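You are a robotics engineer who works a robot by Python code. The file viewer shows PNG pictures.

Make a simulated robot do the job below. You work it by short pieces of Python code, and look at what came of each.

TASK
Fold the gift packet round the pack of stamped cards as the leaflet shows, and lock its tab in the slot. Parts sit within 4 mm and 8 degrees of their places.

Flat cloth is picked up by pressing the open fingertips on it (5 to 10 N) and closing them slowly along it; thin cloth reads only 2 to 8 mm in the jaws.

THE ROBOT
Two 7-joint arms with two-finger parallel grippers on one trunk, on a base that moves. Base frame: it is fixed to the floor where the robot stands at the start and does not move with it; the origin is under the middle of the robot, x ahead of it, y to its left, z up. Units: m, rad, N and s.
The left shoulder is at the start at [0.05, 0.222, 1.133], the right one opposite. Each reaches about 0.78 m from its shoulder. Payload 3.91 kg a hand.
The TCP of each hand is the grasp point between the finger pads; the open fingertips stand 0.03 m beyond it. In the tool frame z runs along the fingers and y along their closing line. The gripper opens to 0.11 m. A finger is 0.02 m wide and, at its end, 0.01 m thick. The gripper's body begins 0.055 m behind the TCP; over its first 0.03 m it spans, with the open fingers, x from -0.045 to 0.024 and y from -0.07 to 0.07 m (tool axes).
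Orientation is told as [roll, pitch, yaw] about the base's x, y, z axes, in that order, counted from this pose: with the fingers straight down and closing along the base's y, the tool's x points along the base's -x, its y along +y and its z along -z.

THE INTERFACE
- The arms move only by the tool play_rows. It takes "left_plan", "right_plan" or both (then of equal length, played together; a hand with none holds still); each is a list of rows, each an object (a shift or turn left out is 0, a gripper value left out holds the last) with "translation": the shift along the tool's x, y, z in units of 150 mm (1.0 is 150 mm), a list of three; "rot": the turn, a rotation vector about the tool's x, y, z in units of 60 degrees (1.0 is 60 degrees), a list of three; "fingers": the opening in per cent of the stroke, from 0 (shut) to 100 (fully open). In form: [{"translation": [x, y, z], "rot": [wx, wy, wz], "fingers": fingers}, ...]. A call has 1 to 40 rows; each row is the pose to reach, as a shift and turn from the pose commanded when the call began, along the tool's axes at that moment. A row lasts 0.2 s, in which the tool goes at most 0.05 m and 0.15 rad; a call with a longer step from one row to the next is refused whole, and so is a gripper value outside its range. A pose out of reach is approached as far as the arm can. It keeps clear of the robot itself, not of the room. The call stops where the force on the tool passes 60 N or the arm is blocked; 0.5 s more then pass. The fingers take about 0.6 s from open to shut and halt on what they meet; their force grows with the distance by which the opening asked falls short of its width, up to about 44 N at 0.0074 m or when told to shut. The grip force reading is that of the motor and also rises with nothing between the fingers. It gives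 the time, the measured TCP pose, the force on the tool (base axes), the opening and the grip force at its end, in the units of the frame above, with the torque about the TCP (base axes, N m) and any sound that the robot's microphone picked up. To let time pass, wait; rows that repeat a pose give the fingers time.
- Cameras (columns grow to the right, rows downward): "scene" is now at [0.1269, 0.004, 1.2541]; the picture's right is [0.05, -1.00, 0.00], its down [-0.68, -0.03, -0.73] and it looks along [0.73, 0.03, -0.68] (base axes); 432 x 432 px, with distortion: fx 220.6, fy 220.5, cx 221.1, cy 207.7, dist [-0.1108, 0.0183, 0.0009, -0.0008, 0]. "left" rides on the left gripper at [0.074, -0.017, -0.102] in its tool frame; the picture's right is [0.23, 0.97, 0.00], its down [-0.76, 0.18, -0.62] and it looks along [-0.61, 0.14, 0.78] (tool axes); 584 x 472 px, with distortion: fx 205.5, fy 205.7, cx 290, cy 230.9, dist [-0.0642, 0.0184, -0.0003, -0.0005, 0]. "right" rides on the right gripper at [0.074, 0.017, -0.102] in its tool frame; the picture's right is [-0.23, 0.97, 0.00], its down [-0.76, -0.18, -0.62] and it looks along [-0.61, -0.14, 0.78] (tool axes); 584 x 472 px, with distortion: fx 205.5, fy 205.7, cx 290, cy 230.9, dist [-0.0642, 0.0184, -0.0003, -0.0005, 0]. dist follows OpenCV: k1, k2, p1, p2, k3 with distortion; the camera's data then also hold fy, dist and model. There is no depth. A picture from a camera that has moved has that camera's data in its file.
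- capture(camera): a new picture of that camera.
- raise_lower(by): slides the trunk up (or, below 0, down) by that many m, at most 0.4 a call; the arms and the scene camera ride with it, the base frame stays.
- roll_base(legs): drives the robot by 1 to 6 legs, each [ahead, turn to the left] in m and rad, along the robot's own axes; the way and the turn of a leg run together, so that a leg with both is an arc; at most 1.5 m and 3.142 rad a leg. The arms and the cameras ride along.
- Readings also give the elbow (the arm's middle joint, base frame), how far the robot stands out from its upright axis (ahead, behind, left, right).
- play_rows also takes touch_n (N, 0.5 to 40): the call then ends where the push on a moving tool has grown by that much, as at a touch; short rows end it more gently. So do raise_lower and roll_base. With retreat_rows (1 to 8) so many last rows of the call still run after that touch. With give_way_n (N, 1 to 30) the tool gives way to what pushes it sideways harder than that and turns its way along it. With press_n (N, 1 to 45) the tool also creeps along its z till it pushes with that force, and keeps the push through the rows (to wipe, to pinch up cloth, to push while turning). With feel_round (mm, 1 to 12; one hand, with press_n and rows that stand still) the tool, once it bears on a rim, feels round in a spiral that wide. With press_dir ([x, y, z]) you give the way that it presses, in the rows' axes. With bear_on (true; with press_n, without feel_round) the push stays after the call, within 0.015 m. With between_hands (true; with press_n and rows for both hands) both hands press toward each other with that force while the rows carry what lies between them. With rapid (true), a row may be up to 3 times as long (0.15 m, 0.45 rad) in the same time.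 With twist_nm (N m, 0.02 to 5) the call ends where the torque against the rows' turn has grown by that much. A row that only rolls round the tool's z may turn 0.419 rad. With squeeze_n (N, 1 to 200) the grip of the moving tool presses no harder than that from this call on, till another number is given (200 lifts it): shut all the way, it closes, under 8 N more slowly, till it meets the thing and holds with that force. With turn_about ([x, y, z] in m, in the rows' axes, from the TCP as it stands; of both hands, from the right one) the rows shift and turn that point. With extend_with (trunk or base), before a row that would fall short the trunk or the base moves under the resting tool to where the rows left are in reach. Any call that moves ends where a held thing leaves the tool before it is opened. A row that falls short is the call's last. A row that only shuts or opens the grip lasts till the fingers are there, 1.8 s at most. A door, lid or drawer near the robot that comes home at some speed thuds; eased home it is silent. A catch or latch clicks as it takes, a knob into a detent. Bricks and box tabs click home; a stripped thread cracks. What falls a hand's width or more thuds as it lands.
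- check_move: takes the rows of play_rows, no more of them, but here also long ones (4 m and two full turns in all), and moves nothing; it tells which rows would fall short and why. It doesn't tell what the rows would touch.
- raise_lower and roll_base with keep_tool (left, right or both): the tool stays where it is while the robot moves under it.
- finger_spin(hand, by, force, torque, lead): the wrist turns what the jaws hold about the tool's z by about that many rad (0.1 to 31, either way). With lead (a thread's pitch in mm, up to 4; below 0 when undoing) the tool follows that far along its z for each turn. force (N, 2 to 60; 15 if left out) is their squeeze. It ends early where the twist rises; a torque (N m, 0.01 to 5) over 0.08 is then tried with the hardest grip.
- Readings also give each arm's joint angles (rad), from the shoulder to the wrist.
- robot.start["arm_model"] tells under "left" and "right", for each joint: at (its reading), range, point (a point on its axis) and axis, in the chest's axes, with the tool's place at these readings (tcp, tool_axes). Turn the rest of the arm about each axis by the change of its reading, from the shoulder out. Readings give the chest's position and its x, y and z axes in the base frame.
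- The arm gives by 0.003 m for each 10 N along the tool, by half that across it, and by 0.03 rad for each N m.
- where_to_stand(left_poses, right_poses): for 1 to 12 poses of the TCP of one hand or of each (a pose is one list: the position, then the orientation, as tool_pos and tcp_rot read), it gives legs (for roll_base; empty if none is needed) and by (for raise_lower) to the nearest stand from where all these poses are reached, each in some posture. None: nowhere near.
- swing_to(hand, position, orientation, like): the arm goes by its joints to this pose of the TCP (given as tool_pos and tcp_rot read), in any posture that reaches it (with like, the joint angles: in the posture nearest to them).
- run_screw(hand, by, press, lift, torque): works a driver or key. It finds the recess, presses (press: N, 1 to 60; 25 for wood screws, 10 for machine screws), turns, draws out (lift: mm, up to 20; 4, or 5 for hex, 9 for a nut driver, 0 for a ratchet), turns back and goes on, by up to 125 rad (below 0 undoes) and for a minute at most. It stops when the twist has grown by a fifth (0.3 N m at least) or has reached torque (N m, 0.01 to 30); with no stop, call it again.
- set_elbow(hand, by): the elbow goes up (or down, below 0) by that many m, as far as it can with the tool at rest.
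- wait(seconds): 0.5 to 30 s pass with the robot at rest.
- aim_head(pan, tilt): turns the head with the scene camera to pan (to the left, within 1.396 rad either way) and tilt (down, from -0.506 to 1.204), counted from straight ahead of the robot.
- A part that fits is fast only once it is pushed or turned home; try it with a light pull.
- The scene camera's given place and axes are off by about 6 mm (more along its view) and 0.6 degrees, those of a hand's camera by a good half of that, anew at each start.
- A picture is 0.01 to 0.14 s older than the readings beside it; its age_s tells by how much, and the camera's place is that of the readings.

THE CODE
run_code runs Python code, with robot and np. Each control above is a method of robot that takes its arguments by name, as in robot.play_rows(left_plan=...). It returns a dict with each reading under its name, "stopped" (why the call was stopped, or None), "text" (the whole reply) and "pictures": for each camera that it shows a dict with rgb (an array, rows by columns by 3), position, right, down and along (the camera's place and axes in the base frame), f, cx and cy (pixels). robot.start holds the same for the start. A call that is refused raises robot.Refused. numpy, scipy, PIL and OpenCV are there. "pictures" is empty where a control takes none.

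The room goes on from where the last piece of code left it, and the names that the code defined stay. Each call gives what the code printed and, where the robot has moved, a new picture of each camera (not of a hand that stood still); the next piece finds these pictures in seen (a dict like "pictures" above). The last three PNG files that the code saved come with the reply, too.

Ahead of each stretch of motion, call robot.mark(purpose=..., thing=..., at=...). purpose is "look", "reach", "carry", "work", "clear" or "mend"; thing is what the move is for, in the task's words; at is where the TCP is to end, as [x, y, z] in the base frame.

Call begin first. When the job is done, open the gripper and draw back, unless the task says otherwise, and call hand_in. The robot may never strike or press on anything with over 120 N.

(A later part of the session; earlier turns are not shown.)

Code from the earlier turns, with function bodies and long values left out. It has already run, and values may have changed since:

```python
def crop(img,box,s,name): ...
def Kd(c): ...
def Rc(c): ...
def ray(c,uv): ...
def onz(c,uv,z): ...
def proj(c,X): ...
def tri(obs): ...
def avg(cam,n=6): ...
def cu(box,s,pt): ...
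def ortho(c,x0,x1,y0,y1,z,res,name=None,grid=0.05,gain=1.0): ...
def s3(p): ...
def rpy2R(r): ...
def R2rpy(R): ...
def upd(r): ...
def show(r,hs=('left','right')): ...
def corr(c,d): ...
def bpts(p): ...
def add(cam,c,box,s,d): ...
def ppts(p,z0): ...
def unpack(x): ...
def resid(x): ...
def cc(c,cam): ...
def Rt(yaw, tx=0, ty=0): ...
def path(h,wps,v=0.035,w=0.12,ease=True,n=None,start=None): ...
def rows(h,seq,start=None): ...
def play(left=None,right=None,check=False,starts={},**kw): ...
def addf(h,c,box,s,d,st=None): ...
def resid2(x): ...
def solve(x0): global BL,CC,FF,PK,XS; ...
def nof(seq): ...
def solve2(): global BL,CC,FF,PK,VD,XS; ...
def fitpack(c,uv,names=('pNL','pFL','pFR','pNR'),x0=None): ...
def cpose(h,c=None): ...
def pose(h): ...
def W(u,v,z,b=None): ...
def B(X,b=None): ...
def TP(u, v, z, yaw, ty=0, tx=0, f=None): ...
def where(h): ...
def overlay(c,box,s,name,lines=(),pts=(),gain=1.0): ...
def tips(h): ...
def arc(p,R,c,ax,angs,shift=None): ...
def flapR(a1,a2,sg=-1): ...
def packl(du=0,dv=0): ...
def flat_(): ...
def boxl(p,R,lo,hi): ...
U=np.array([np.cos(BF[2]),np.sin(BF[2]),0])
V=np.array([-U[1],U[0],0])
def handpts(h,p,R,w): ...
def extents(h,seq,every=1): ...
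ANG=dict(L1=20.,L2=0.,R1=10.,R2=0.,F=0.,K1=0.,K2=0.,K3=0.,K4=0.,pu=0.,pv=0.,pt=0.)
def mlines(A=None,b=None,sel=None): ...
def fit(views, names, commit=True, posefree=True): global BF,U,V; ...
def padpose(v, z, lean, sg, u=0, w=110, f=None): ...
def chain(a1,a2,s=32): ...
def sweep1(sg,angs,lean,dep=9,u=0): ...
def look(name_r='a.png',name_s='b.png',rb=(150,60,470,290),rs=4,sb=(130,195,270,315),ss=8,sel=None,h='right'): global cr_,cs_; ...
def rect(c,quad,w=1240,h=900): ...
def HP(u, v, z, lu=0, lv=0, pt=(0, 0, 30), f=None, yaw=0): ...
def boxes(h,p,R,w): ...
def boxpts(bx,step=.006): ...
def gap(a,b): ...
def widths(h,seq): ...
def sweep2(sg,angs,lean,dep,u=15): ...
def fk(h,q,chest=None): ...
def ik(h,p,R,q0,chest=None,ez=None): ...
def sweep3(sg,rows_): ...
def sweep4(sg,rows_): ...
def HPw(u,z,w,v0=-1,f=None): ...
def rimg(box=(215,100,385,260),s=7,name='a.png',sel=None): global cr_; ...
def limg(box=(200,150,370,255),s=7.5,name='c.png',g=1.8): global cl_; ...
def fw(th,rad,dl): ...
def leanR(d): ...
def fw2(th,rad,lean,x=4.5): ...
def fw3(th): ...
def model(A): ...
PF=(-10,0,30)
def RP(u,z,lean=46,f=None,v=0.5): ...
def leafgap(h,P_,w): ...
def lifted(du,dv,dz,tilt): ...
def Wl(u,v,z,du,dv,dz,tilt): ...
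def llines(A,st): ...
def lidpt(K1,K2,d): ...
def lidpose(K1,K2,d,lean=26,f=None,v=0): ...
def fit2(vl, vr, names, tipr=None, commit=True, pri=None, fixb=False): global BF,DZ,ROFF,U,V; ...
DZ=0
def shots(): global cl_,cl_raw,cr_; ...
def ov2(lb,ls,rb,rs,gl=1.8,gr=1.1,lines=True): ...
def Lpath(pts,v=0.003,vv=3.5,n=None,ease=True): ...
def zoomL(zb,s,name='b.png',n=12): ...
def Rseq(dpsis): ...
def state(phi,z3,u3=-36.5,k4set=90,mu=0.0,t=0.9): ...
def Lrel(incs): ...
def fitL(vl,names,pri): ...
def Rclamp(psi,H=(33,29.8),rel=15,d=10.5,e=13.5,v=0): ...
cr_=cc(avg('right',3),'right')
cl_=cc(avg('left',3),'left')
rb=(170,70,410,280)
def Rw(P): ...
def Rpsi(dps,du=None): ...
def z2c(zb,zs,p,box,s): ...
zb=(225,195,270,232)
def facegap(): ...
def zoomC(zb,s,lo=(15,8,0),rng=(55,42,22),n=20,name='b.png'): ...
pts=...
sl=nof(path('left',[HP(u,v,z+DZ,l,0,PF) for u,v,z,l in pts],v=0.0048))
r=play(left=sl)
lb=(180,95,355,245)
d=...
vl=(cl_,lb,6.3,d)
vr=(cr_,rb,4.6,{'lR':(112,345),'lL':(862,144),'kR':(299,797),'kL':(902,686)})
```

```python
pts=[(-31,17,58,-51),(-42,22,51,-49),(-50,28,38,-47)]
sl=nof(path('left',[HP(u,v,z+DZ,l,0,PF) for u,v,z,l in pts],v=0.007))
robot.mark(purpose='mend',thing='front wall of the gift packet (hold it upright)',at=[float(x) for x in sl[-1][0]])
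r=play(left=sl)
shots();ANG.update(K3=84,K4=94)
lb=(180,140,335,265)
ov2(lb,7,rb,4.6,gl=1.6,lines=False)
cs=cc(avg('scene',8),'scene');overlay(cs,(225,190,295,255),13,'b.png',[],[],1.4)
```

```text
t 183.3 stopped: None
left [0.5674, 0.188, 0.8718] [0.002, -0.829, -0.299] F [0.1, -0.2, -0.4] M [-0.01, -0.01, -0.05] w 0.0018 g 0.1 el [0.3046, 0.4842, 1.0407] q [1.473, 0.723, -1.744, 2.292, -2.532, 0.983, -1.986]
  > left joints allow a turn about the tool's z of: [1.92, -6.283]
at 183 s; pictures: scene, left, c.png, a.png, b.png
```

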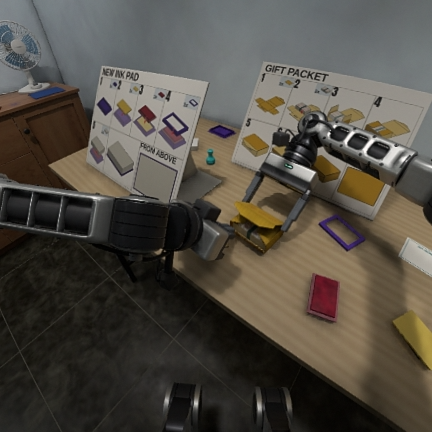

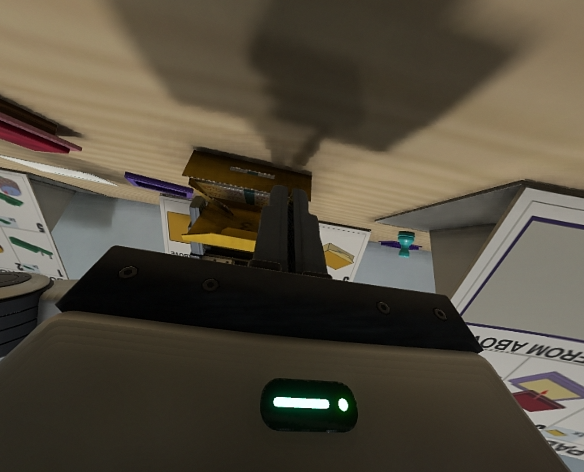

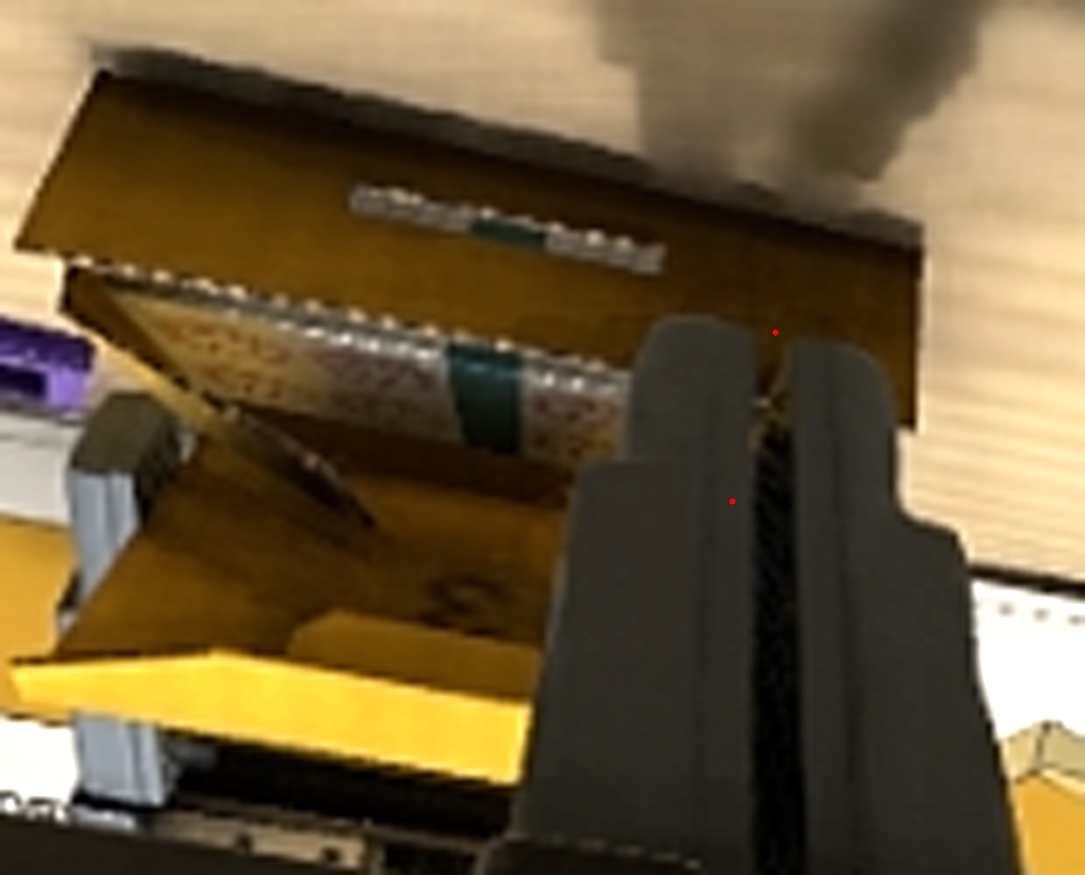

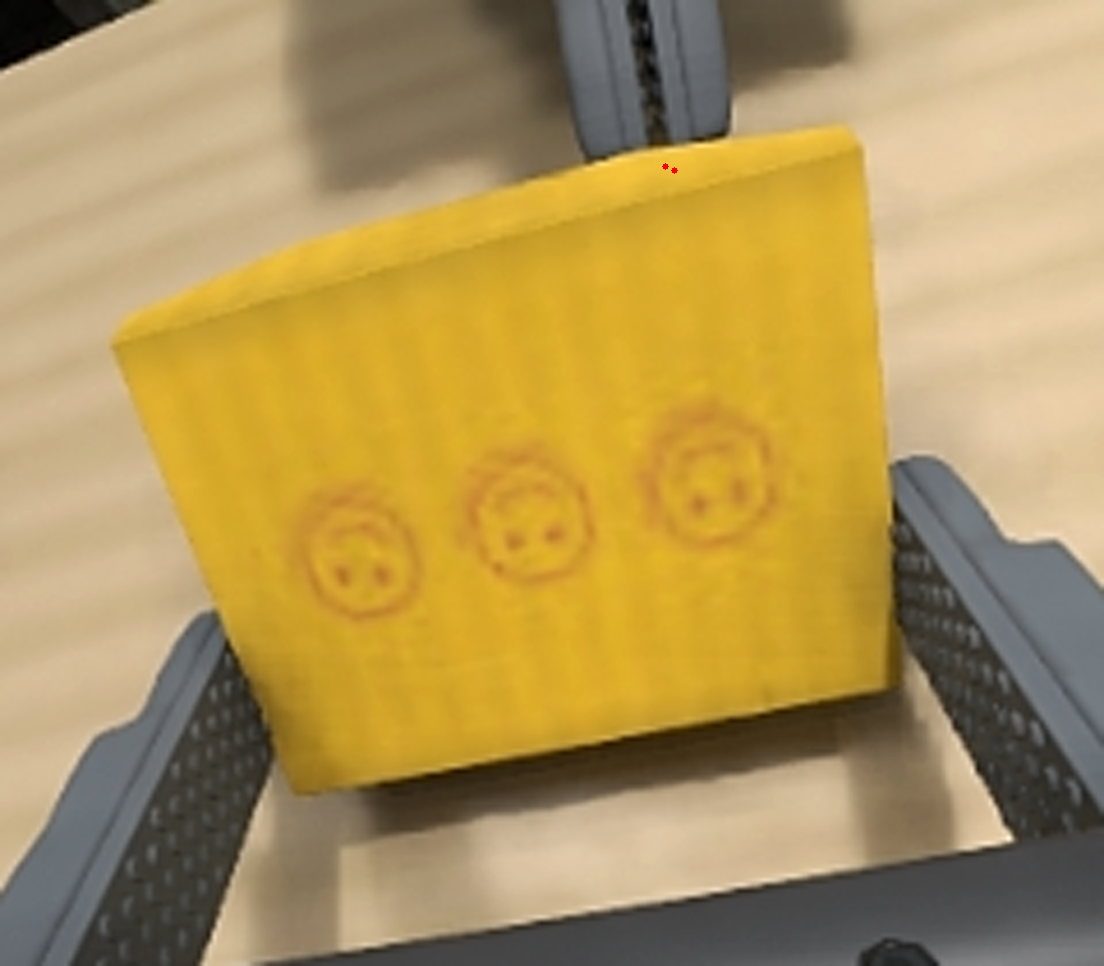

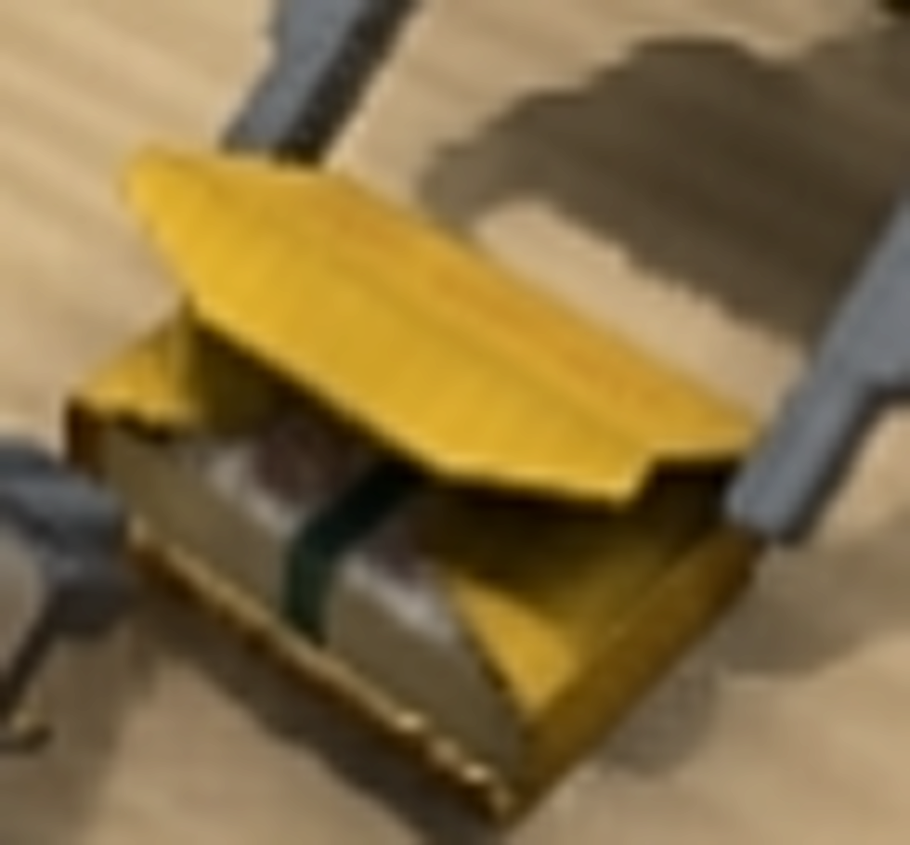

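```python
d={'eR':(101,70),'eL':(922,251),'fR':(14,246),'fL':(918,432),'s0R':(355,184),'s1R':(349,209),'s0L':(664,248),'s1L':(660,274),'wNR':(62,310),'mR':(11,662),'lR':(22,703),'nR':(217,651),'oR':(285,660),'xR':(296,632),'yR':(338,611)}
vl=(cl_,lb,7,d)
vr=(cr_,rb,4.6,{'lR':(112,345),'lL':(862,144),'kR':(299,797),'kL':(902,686),'mR':(127,322),'mL':(846,126),'nR':(305,244),'nL':(640,150)})
s=fit2(vl,vr,['F','K1','K2','K3','K4'],pri={'K1':1.5,'K2':1.5,'F':3})
print('phi',ANG['K1']+ANG['K2']+ANG['K3']-180)
ov2(lb,7,rb,4.6,gl=1.6)
```

```text
shift [-0.7  0.   0. ] sd [0.4 0.3] dz -0.2+-0.2 turn -0.2 {'F': '65.4+-1.0', 'K1': '80.4+-1.0', 'K2': '63.2+-1.1', 'K3': '68.7+-0.9', 'K4': '78.5+-6.6'} roff [-1.1  0.9  0.5  0.9 -0.3 -0. ] w 4.0 rms 1.15
{'kL': [39.4, 29.4], 'lL': [-16.4, 70.6], 'nL': [-31.1, 61.4], 'yL': [-28.5, 54.7], 'fL': [-45.6, 24.8], 's0L': [-38.0, 8.0], 's1L': [-39.6, 11.6]}
PF in packet frame [-48.9  28.7  37.2]
phi 32.303860360234836
at 183 s; pictures: c.png, a.png
```

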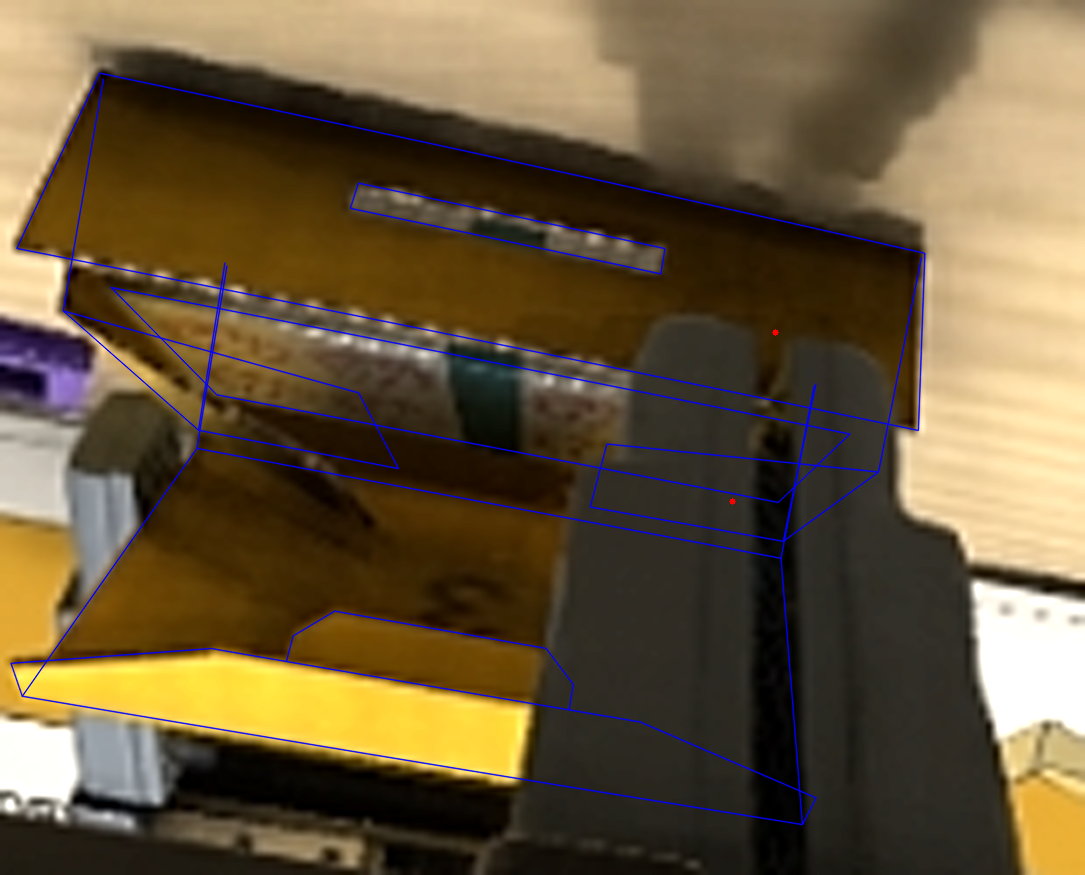

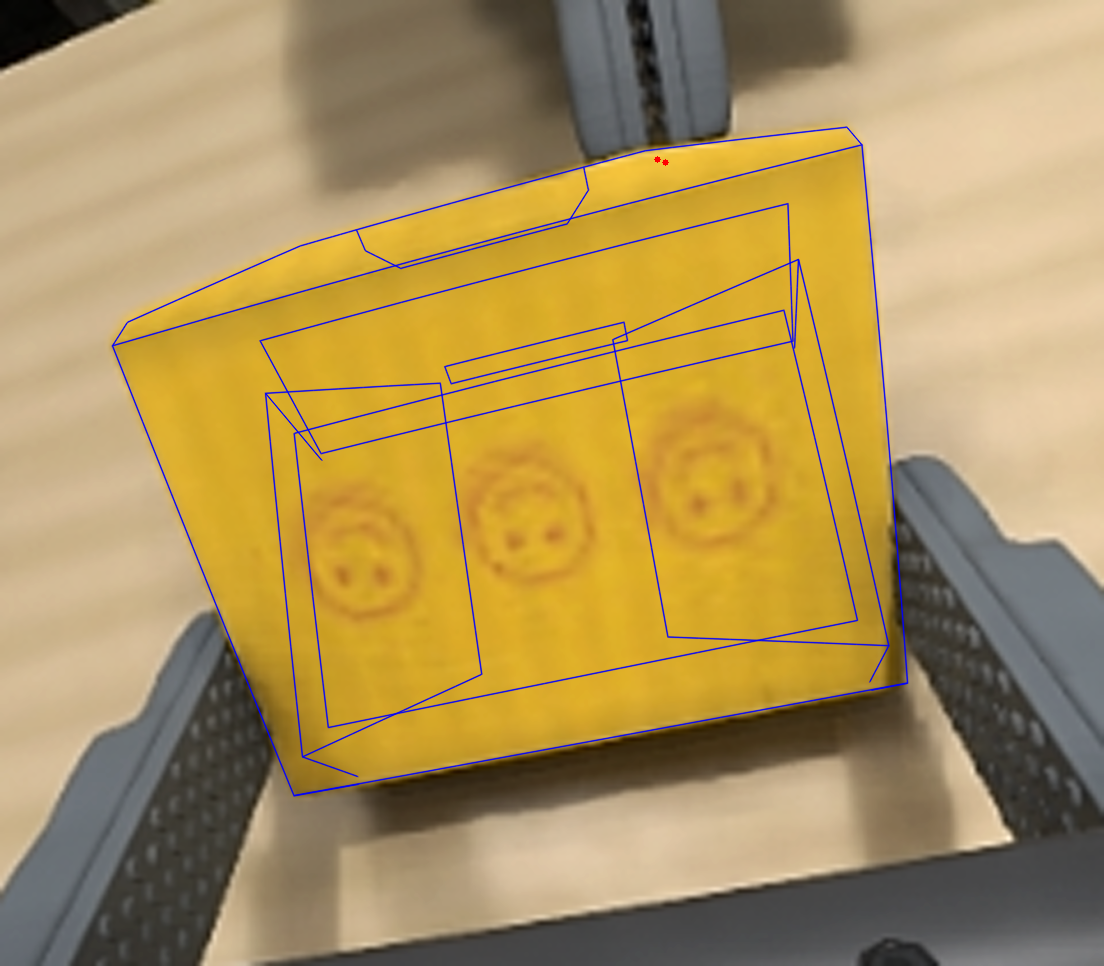

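```python
for lam in(63,62,61,60):
    pts=[(-40,18,45,-55),(-27,11,49.5,-lam+1),(-24,10,53.5,-lam),(-22.7,10,64.5,-lam)]
    sl=nof(path('left',[HP(u,v,z+DZ,l,0,PF) for u,v,z,l in pts],v=0.0055,w=0.06))
    rr=play(left=sl,check=True)
    if 'every row is in reach' in rr['text']: break
print(lam,len(sl));extents('left',sl,every=3)
```

```text
every row is in reach
63 10
0 fing u-125..-48 v7..46 z23 | body u-173..-87 v-46..98 z68 | cam u-228..-198 v-10..22 z49 | wrist u-269..-128 v-29..81 z88
3 fing u-119..-38 v-3..35 z29 | body u-170..-89 v-56..88 z63 | cam u-220..-189 v-19..12 z33 | wrist u-276..-134 v-39..71 z76
6 fing u-109..-24 v-9..29 z35 | body u-161..-83 v-62..82 z60 | cam u-207..-174 v-26..6 z20 | wrist u-274..-132 v-45..65 z66
9 fing u-108..-23 v-9..29 z46 | body u-159..-82 v-62..82 z71 | cam u-206..-173 v-26..6 z31 | wrist u-273..-131 v-45..65 z77
at 183 s; pictures: scene
```

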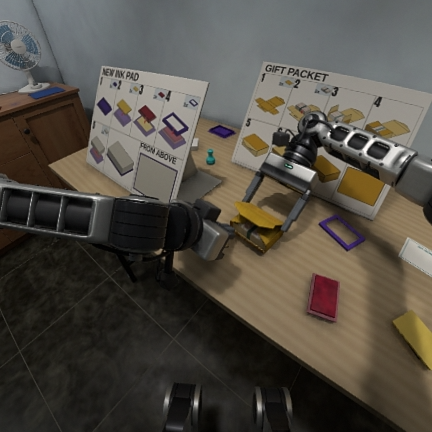

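```python
robot.mark(purpose='mend',thing='tab of the gift packet (crease it further)',at=[float(x) for x in sl[-1][0]])
r=play(left=sl)
for h in('left','right'):F=np.array(r[h+'_contact_force']);print(h,round(F@U,1),round(F@V,1),F[2])
where('left')
shots();ANG.update(K3=44,K4=145)
lb=(180,85,370,245)
ov2(lb,5.8,rb,4.6,gl=1.7,lines=False);zb=(228,195,273,232);zoomC(zb,22,rng=(65,50,25))
```

```text
t 185.8 stopped: None
left [0.5847, 0.1615, 0.8893] [0.001, -1.092, -0.306] F [-1.0, 0.3, -1.2] M [0.03, 0.08, -0.01] w 0.0018 g 0.0 el [0.2427, 0.3863, 0.8316] q [0.489, 0.457, -0.848, 2.306, -2.836, 1.168, -2.663]
  > left joints allow a turn about the tool's z of: [0.698, -6.109]
left -1.0 -0.0 -1.2
right 1.0 -0.1 1.7
left tip [-27.7   8.3  54.9] x [-0.462  0.001 -0.887] y [-0.002  1.     0.002] z [ 0.887  0.003 -0.462]
at 186 s; pictures: scene, left, c.png, a.png, b.png
```

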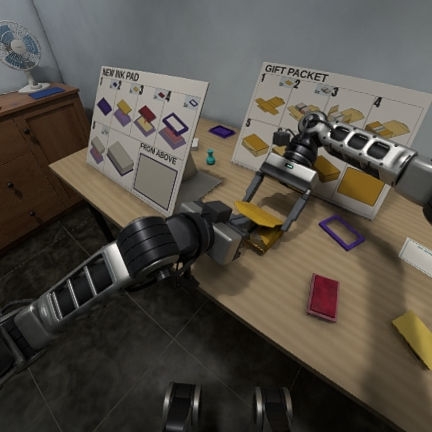

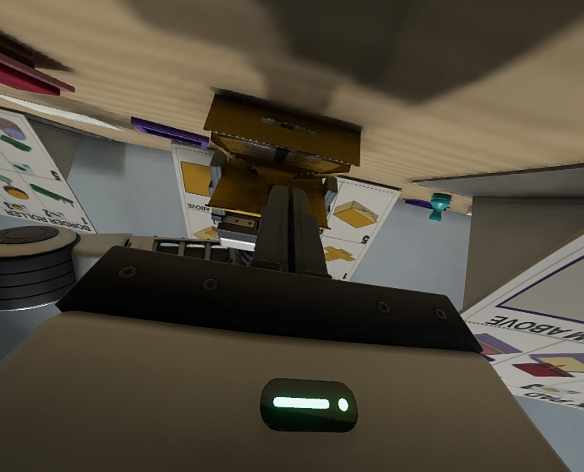

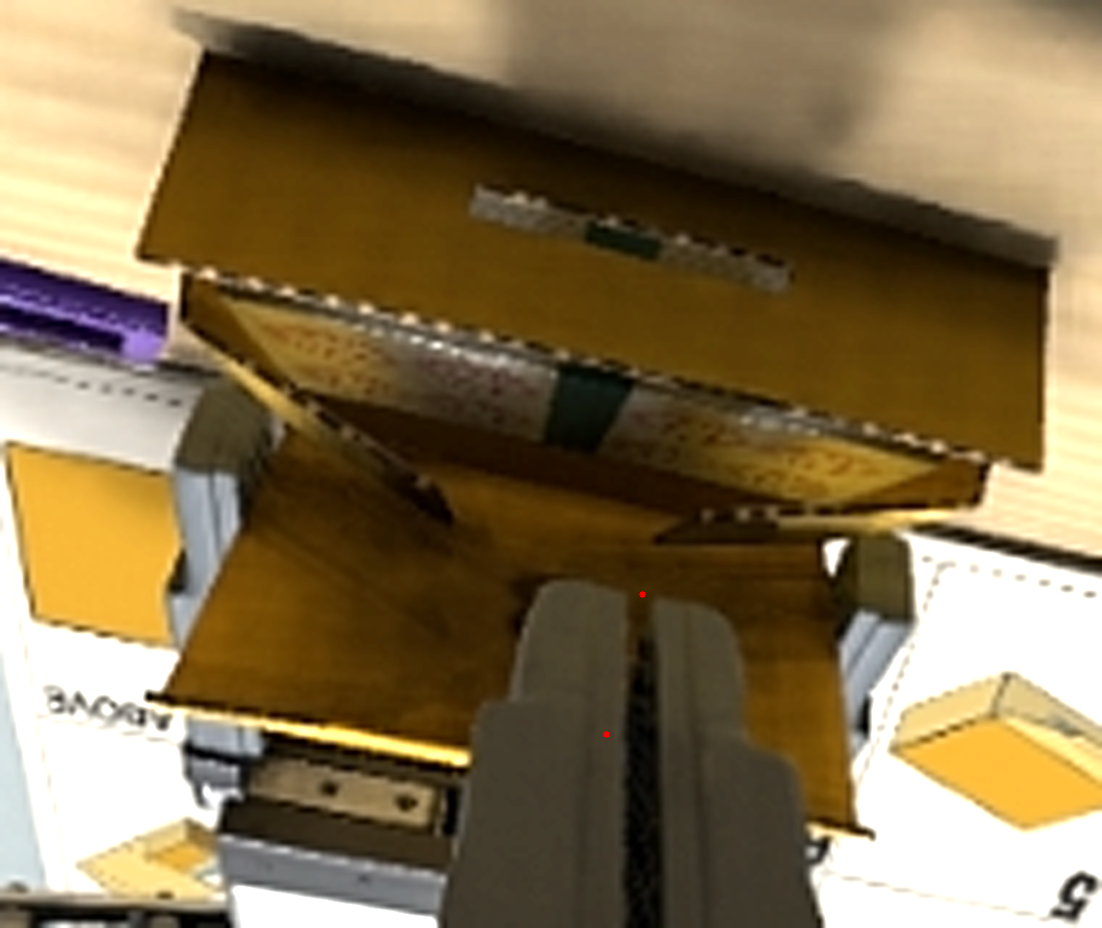

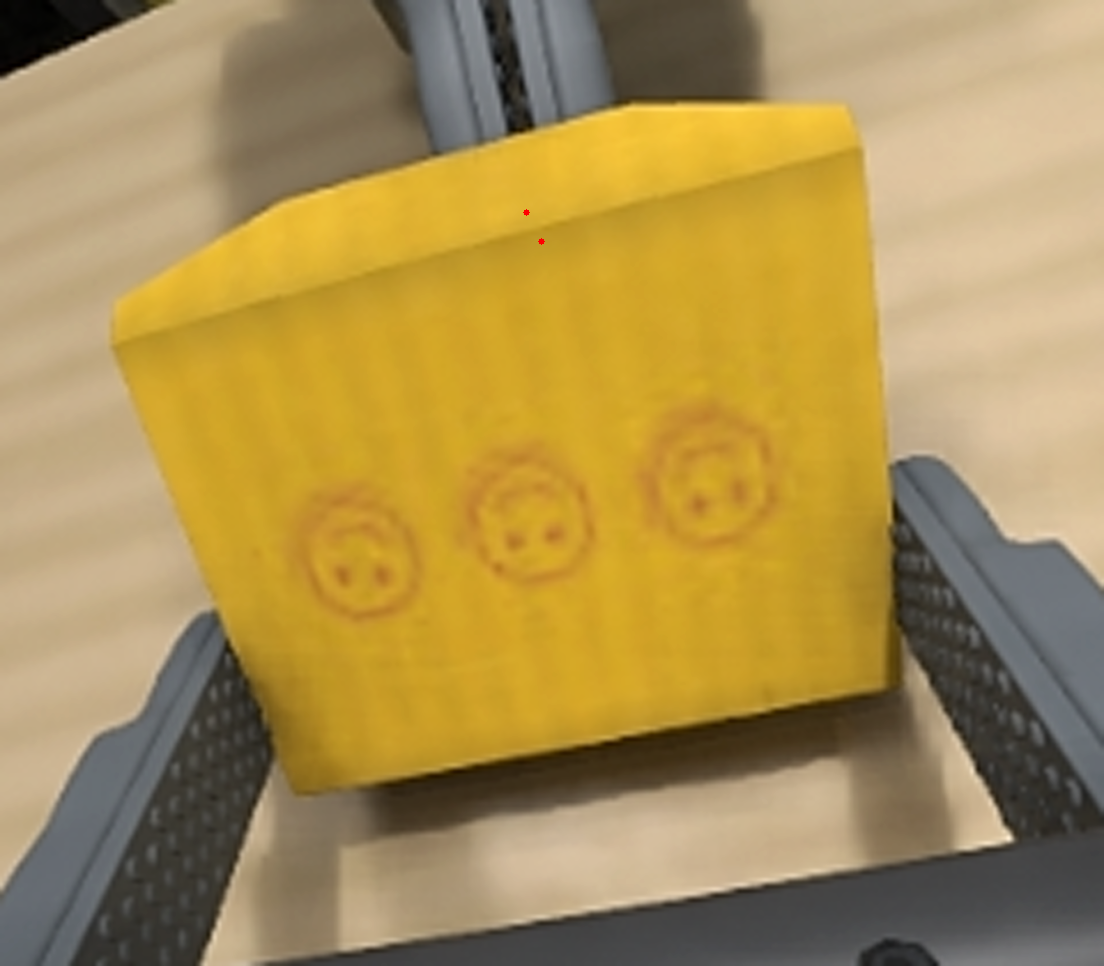

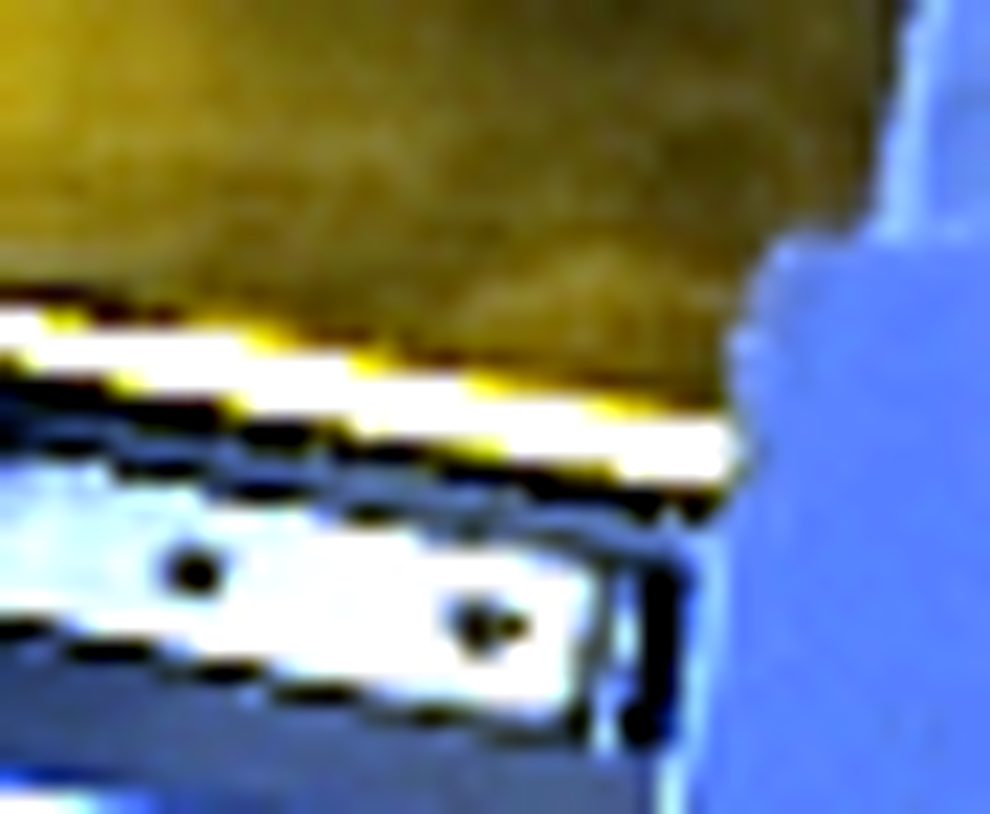

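```python
d={'eR':(204,51),'eL':(1049,266),'fR':(136,257),'fL':(1041,470),'s0R':(477,184),'s1R':(469,212),'s0L':(793,267),'s1L':(788,294),'mR':(146,694),'mL':(875,834)}
for k,p in{'oR':(432,378),'xR':(447,315),'yR':(585,258)}.items(): d[k]=z2c(zb,22,p,lb,5.8)
vl=(cl_,lb,5.8,d)
vr=(cr_,rb,4.6,{'lR':(112,345),'lL':(862,144),'mR':(115,305),'mL':(848,104),'nR':(282,201),'nL':(634,103),'kR':(299,797),'kL':(902,686)})
s=fit2(vl,vr,['F','K1','K2','K3','K4'],pri={'K1':1,'K2':1,'F':1})
facegap();print('phi',ANG['K1']+ANG['K2']+ANG['K3']-180)
print(B(np.array(r['left_elbow'])))
```

```text
shift [ 0.4 -1.   0. ] sd [0.3 0.2] dz -0.5+-0.2 turn -0.0 {'F': '65.1+-0.6', 'K1': '79.5+-0.9', 'K2': '63.0+-0.8', 'K3': '47.9+-1.1', 'K4': '135.2+-3.3'} roff [ 0.3  2.   0.9  0.5 -1.3 -0. ] w 4.0 rms 1.26
{'kL': [39.8, 29.3], 'lL': [-15.2, 71.5], 'nL': [-32.2, 68.4], 'yL': [-26.4, 64.4], 'fL': [-45.7, 24.7], 's0L': [-38.0, 8.0], 's1L': [-39.6, 11.6]}
PF in packet frame [-23.5   9.2  64.2]
95 -5.95 4.9 | 100 -5.51 4.5 | 105 -5.04 4.1 | 110 -4.53 3.7 | 115 -3.99 3.4 | 120 -3.42 3.2 | 125 -2.84 3.0 | 130 -2.24 2.8 | 135 -1.63 2.7 | 140 -1.01 2.6 | knuckle -0.75
phi 10.385408139618562
[[-447.7458  119.6103   12.3   ]]
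at 186 s; pictures: none, as the robot has not moved
```

```python
pts=[(-30,9,55.5,-61),(-36.5,9,58,-59),(-37.3,9,66.5,-56),(-33,9,70.5,-54),(-29,9,66.6,-54),(-23.7,9,60.9,-54),(-19.1,9,58.7,-54),(-14.6,9,58.3,-54)]
sl=nof(path('left',[HP(u,v,z+DZ,l,0,PF) for u,v,z,l in pts],v=0.0052))
for (p,R,f) in sl:print((B(p+R@np.array(PF)/1e3)[0]-[0,0,DZ]).round(1),end=' ')
play(left=sl,check=True)
robot.mark(purpose='mend',thing='front flap of the gift packet lid (crease it further)',at=[float(x) for x in sl[-1][0]])
r=play(left=sl)
for h in('left','right'):F=np.array(r[h+'_contact_force']);print(h,round(F@U,1),round(F@V,1),F[2])
shots();ANG.update(K3=130,K4=85)
lb=(185,85,375,245)
ov2(lb,5.8,rb,4.6,gl=1.7,lines=False)
```

```text
[-24.3   9.2  61.8] [-26.5   9.1  57.8] [-29.8   9.   55.5] [-34.7   9.   56.5] [-36.7   9.   59.2] [-37.1   9.   63.5] [-37.1   9.   67.4] [-33.7   9.   70.5] [-30.3   9.   68.2] [-27.1   9.   64.4] [-23.9   9.   61. ] [-19.7   9.   58.8] [-16.3   9.   58.4] [-14.6   9.   58.3] every row is in reach
t 189.0 stopped: None
left [0.5935, 0.1588, 0.8891] [0.0, -0.944, -0.308] F [-2.5, 2.2, -0.6] M [0.04, 0.03, 0.01] w 0.0018 g 0.2 el [0.284, 0.4006, 0.8608] q [0.688, 0.45, -0.942, 2.241, -2.69, 1.311, -2.583]
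  > left joints allow a turn about the tool's z of: [1.745, -6.109]
left -3.0 1.3 -0.6
right 3.2 0.1 -0.1
at 189 s; pictures: scene, left, c.png, a.png
```

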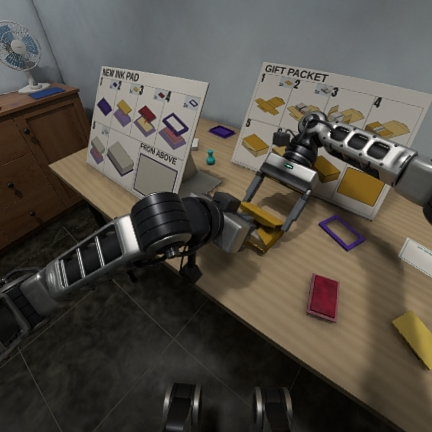

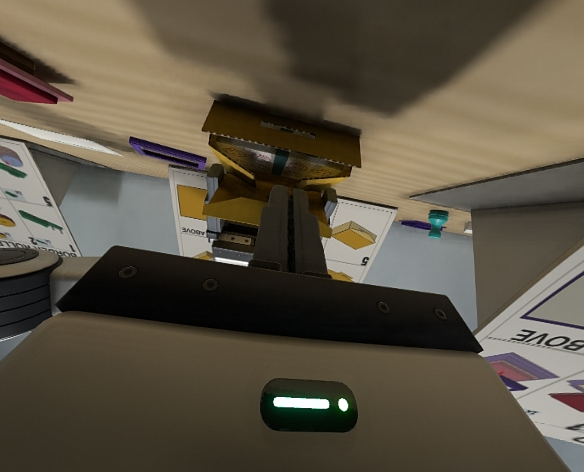

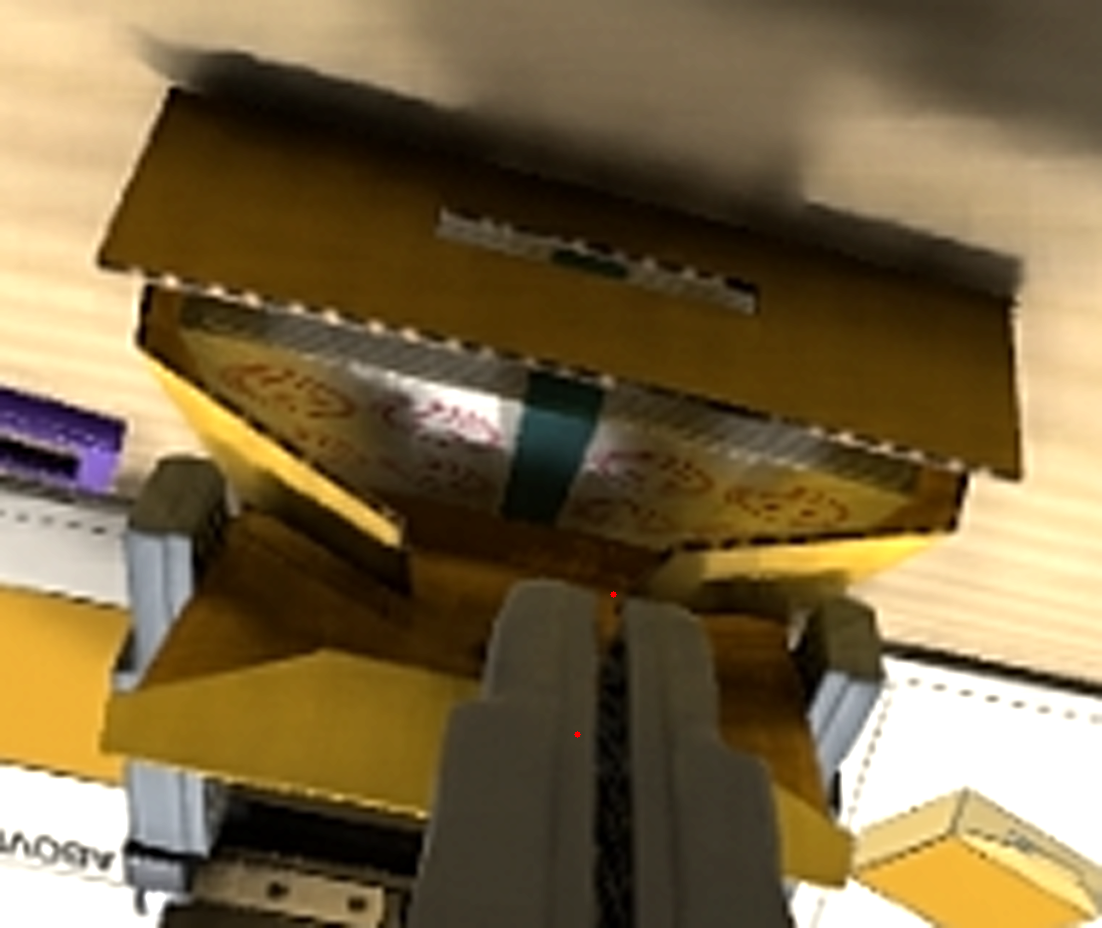

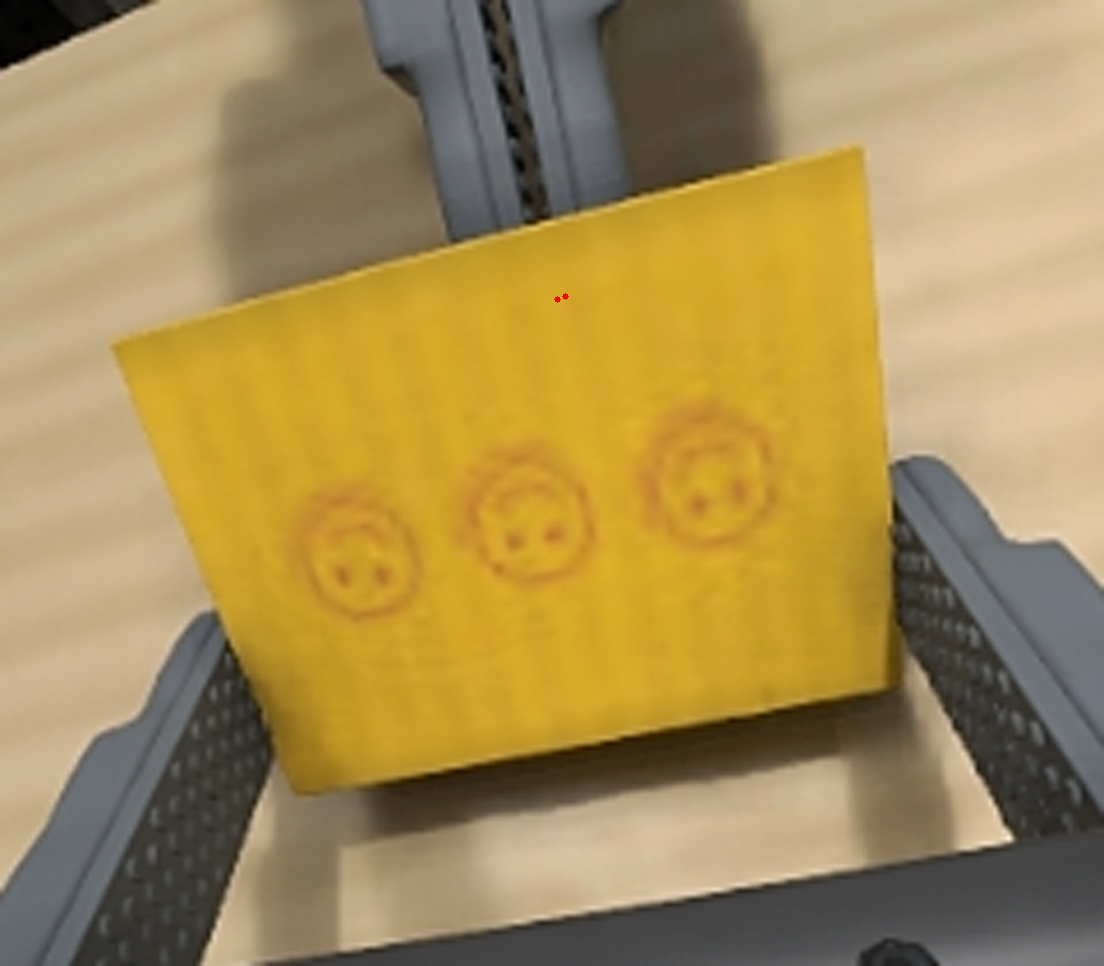

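```python
d={'eR':(172,87),'eL':(1014,296),'fR':(95,265),'fL':(1021,479),'s0R':(443,207),'s1R':(436,236),'s0L':(758,288),'s1L':(755,314),'wNR':(137,345),'wNL':(956,527),'mR':(111,692),'lR':(101,750),'nR':(324,647),'lL':(843,887),'mL':(850,833)}
vl=(cl_,lb,5.8,d)
vr=(cr_,rb,4.6,{'lR':(112,345),'lL':(862,144),'kR':(299,797),'kL':(902,686)})
s=fit2(vl,vr,['F','K1','K2','K3'],pri={'K1':1.5,'K2':1.5,'F':3})
print('phi',ANG['K1']+ANG['K2']+ANG['K3']-180)
pts=[(-29,12,58,-52),(-42,22,50,-49),(-52,32,36,-46),(-52,39,22,-45),(-34,39,17.5,-45),(-50,30,22,-42),(-42,18,26,-38),(-36,18,15.5,-38)]
play(left=nof([HP(u,v,z+DZ,l,0,PF) for u,v,z,l in pts]),check=True)
```

```text
shift [0.5 0.1 0. ] sd [0.3 0.2] dz -0.9+-0.2 turn 0.0 {'F': '65.2+-0.6', 'K1': '78.7+-1.0', 'K2': '64.0+-1.0', 'K3': '131.7+-6.0'} roff [-1.2  2.3  0.6  0.4 -1.1 -0.1] w 4.0 rms 1.07
{'kL': [40.3, 29.2], 'lL': [-14.9, 71.3], 'nL': [-13.6, 54.0], 'yL': [-6.5, 54.0], 'fL': [-45.7, 24.7], 's0L': [-38.0, 8.0], 's1L': [-39.6, 11.6]}
PF in packet frame [-15.1   9.2  58.6]
phi 94.39078848426595
every row is in reach
at 189 s; pictures: scene
```

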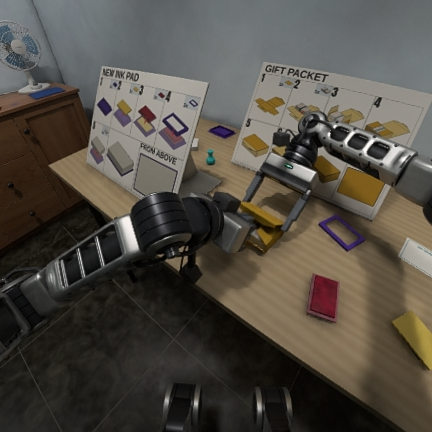

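```python
pts=[(-28,12,58.5,-52),(-41,21,51,-49),(-51,30,36,-46)]
sl=nof(path('left',[HP(u,v,z+DZ,l,0,PF) for u,v,z,l in pts],v=0.0075))
robot.mark(purpose='mend',thing='front wall of the gift packet (hold it upright)',at=[float(x) for x in sl[-1][0]])
r=play(left=sl)
shots();ANG.update(K3=77,K4=85)
lb=(180,140,335,265)
ov2(lb,7,rb,4.6,gl=1.6,lines=False);zb=(212,218,262,250);zoomC(zb,22,lo=(20,12,0),rng=(90,70,30))
```

```text
t 191.2 stopped: None
left [0.5694, 0.1876, 0.8701] [-0.008, -0.807, -0.302] F [0.0, -0.6, 0.0] M [0.03, 0.05, 0.0] w 0.0018 g 0.1 el [0.265, 0.423, 0.8756] q [0.693, 0.555, -0.916, 2.274, -2.543, 1.374, -2.601]
  > left joints allow a turn about the tool's z of: [1.92, -6.283]
at 191 s; pictures: scene, left, c.png, a.png, b.png
```

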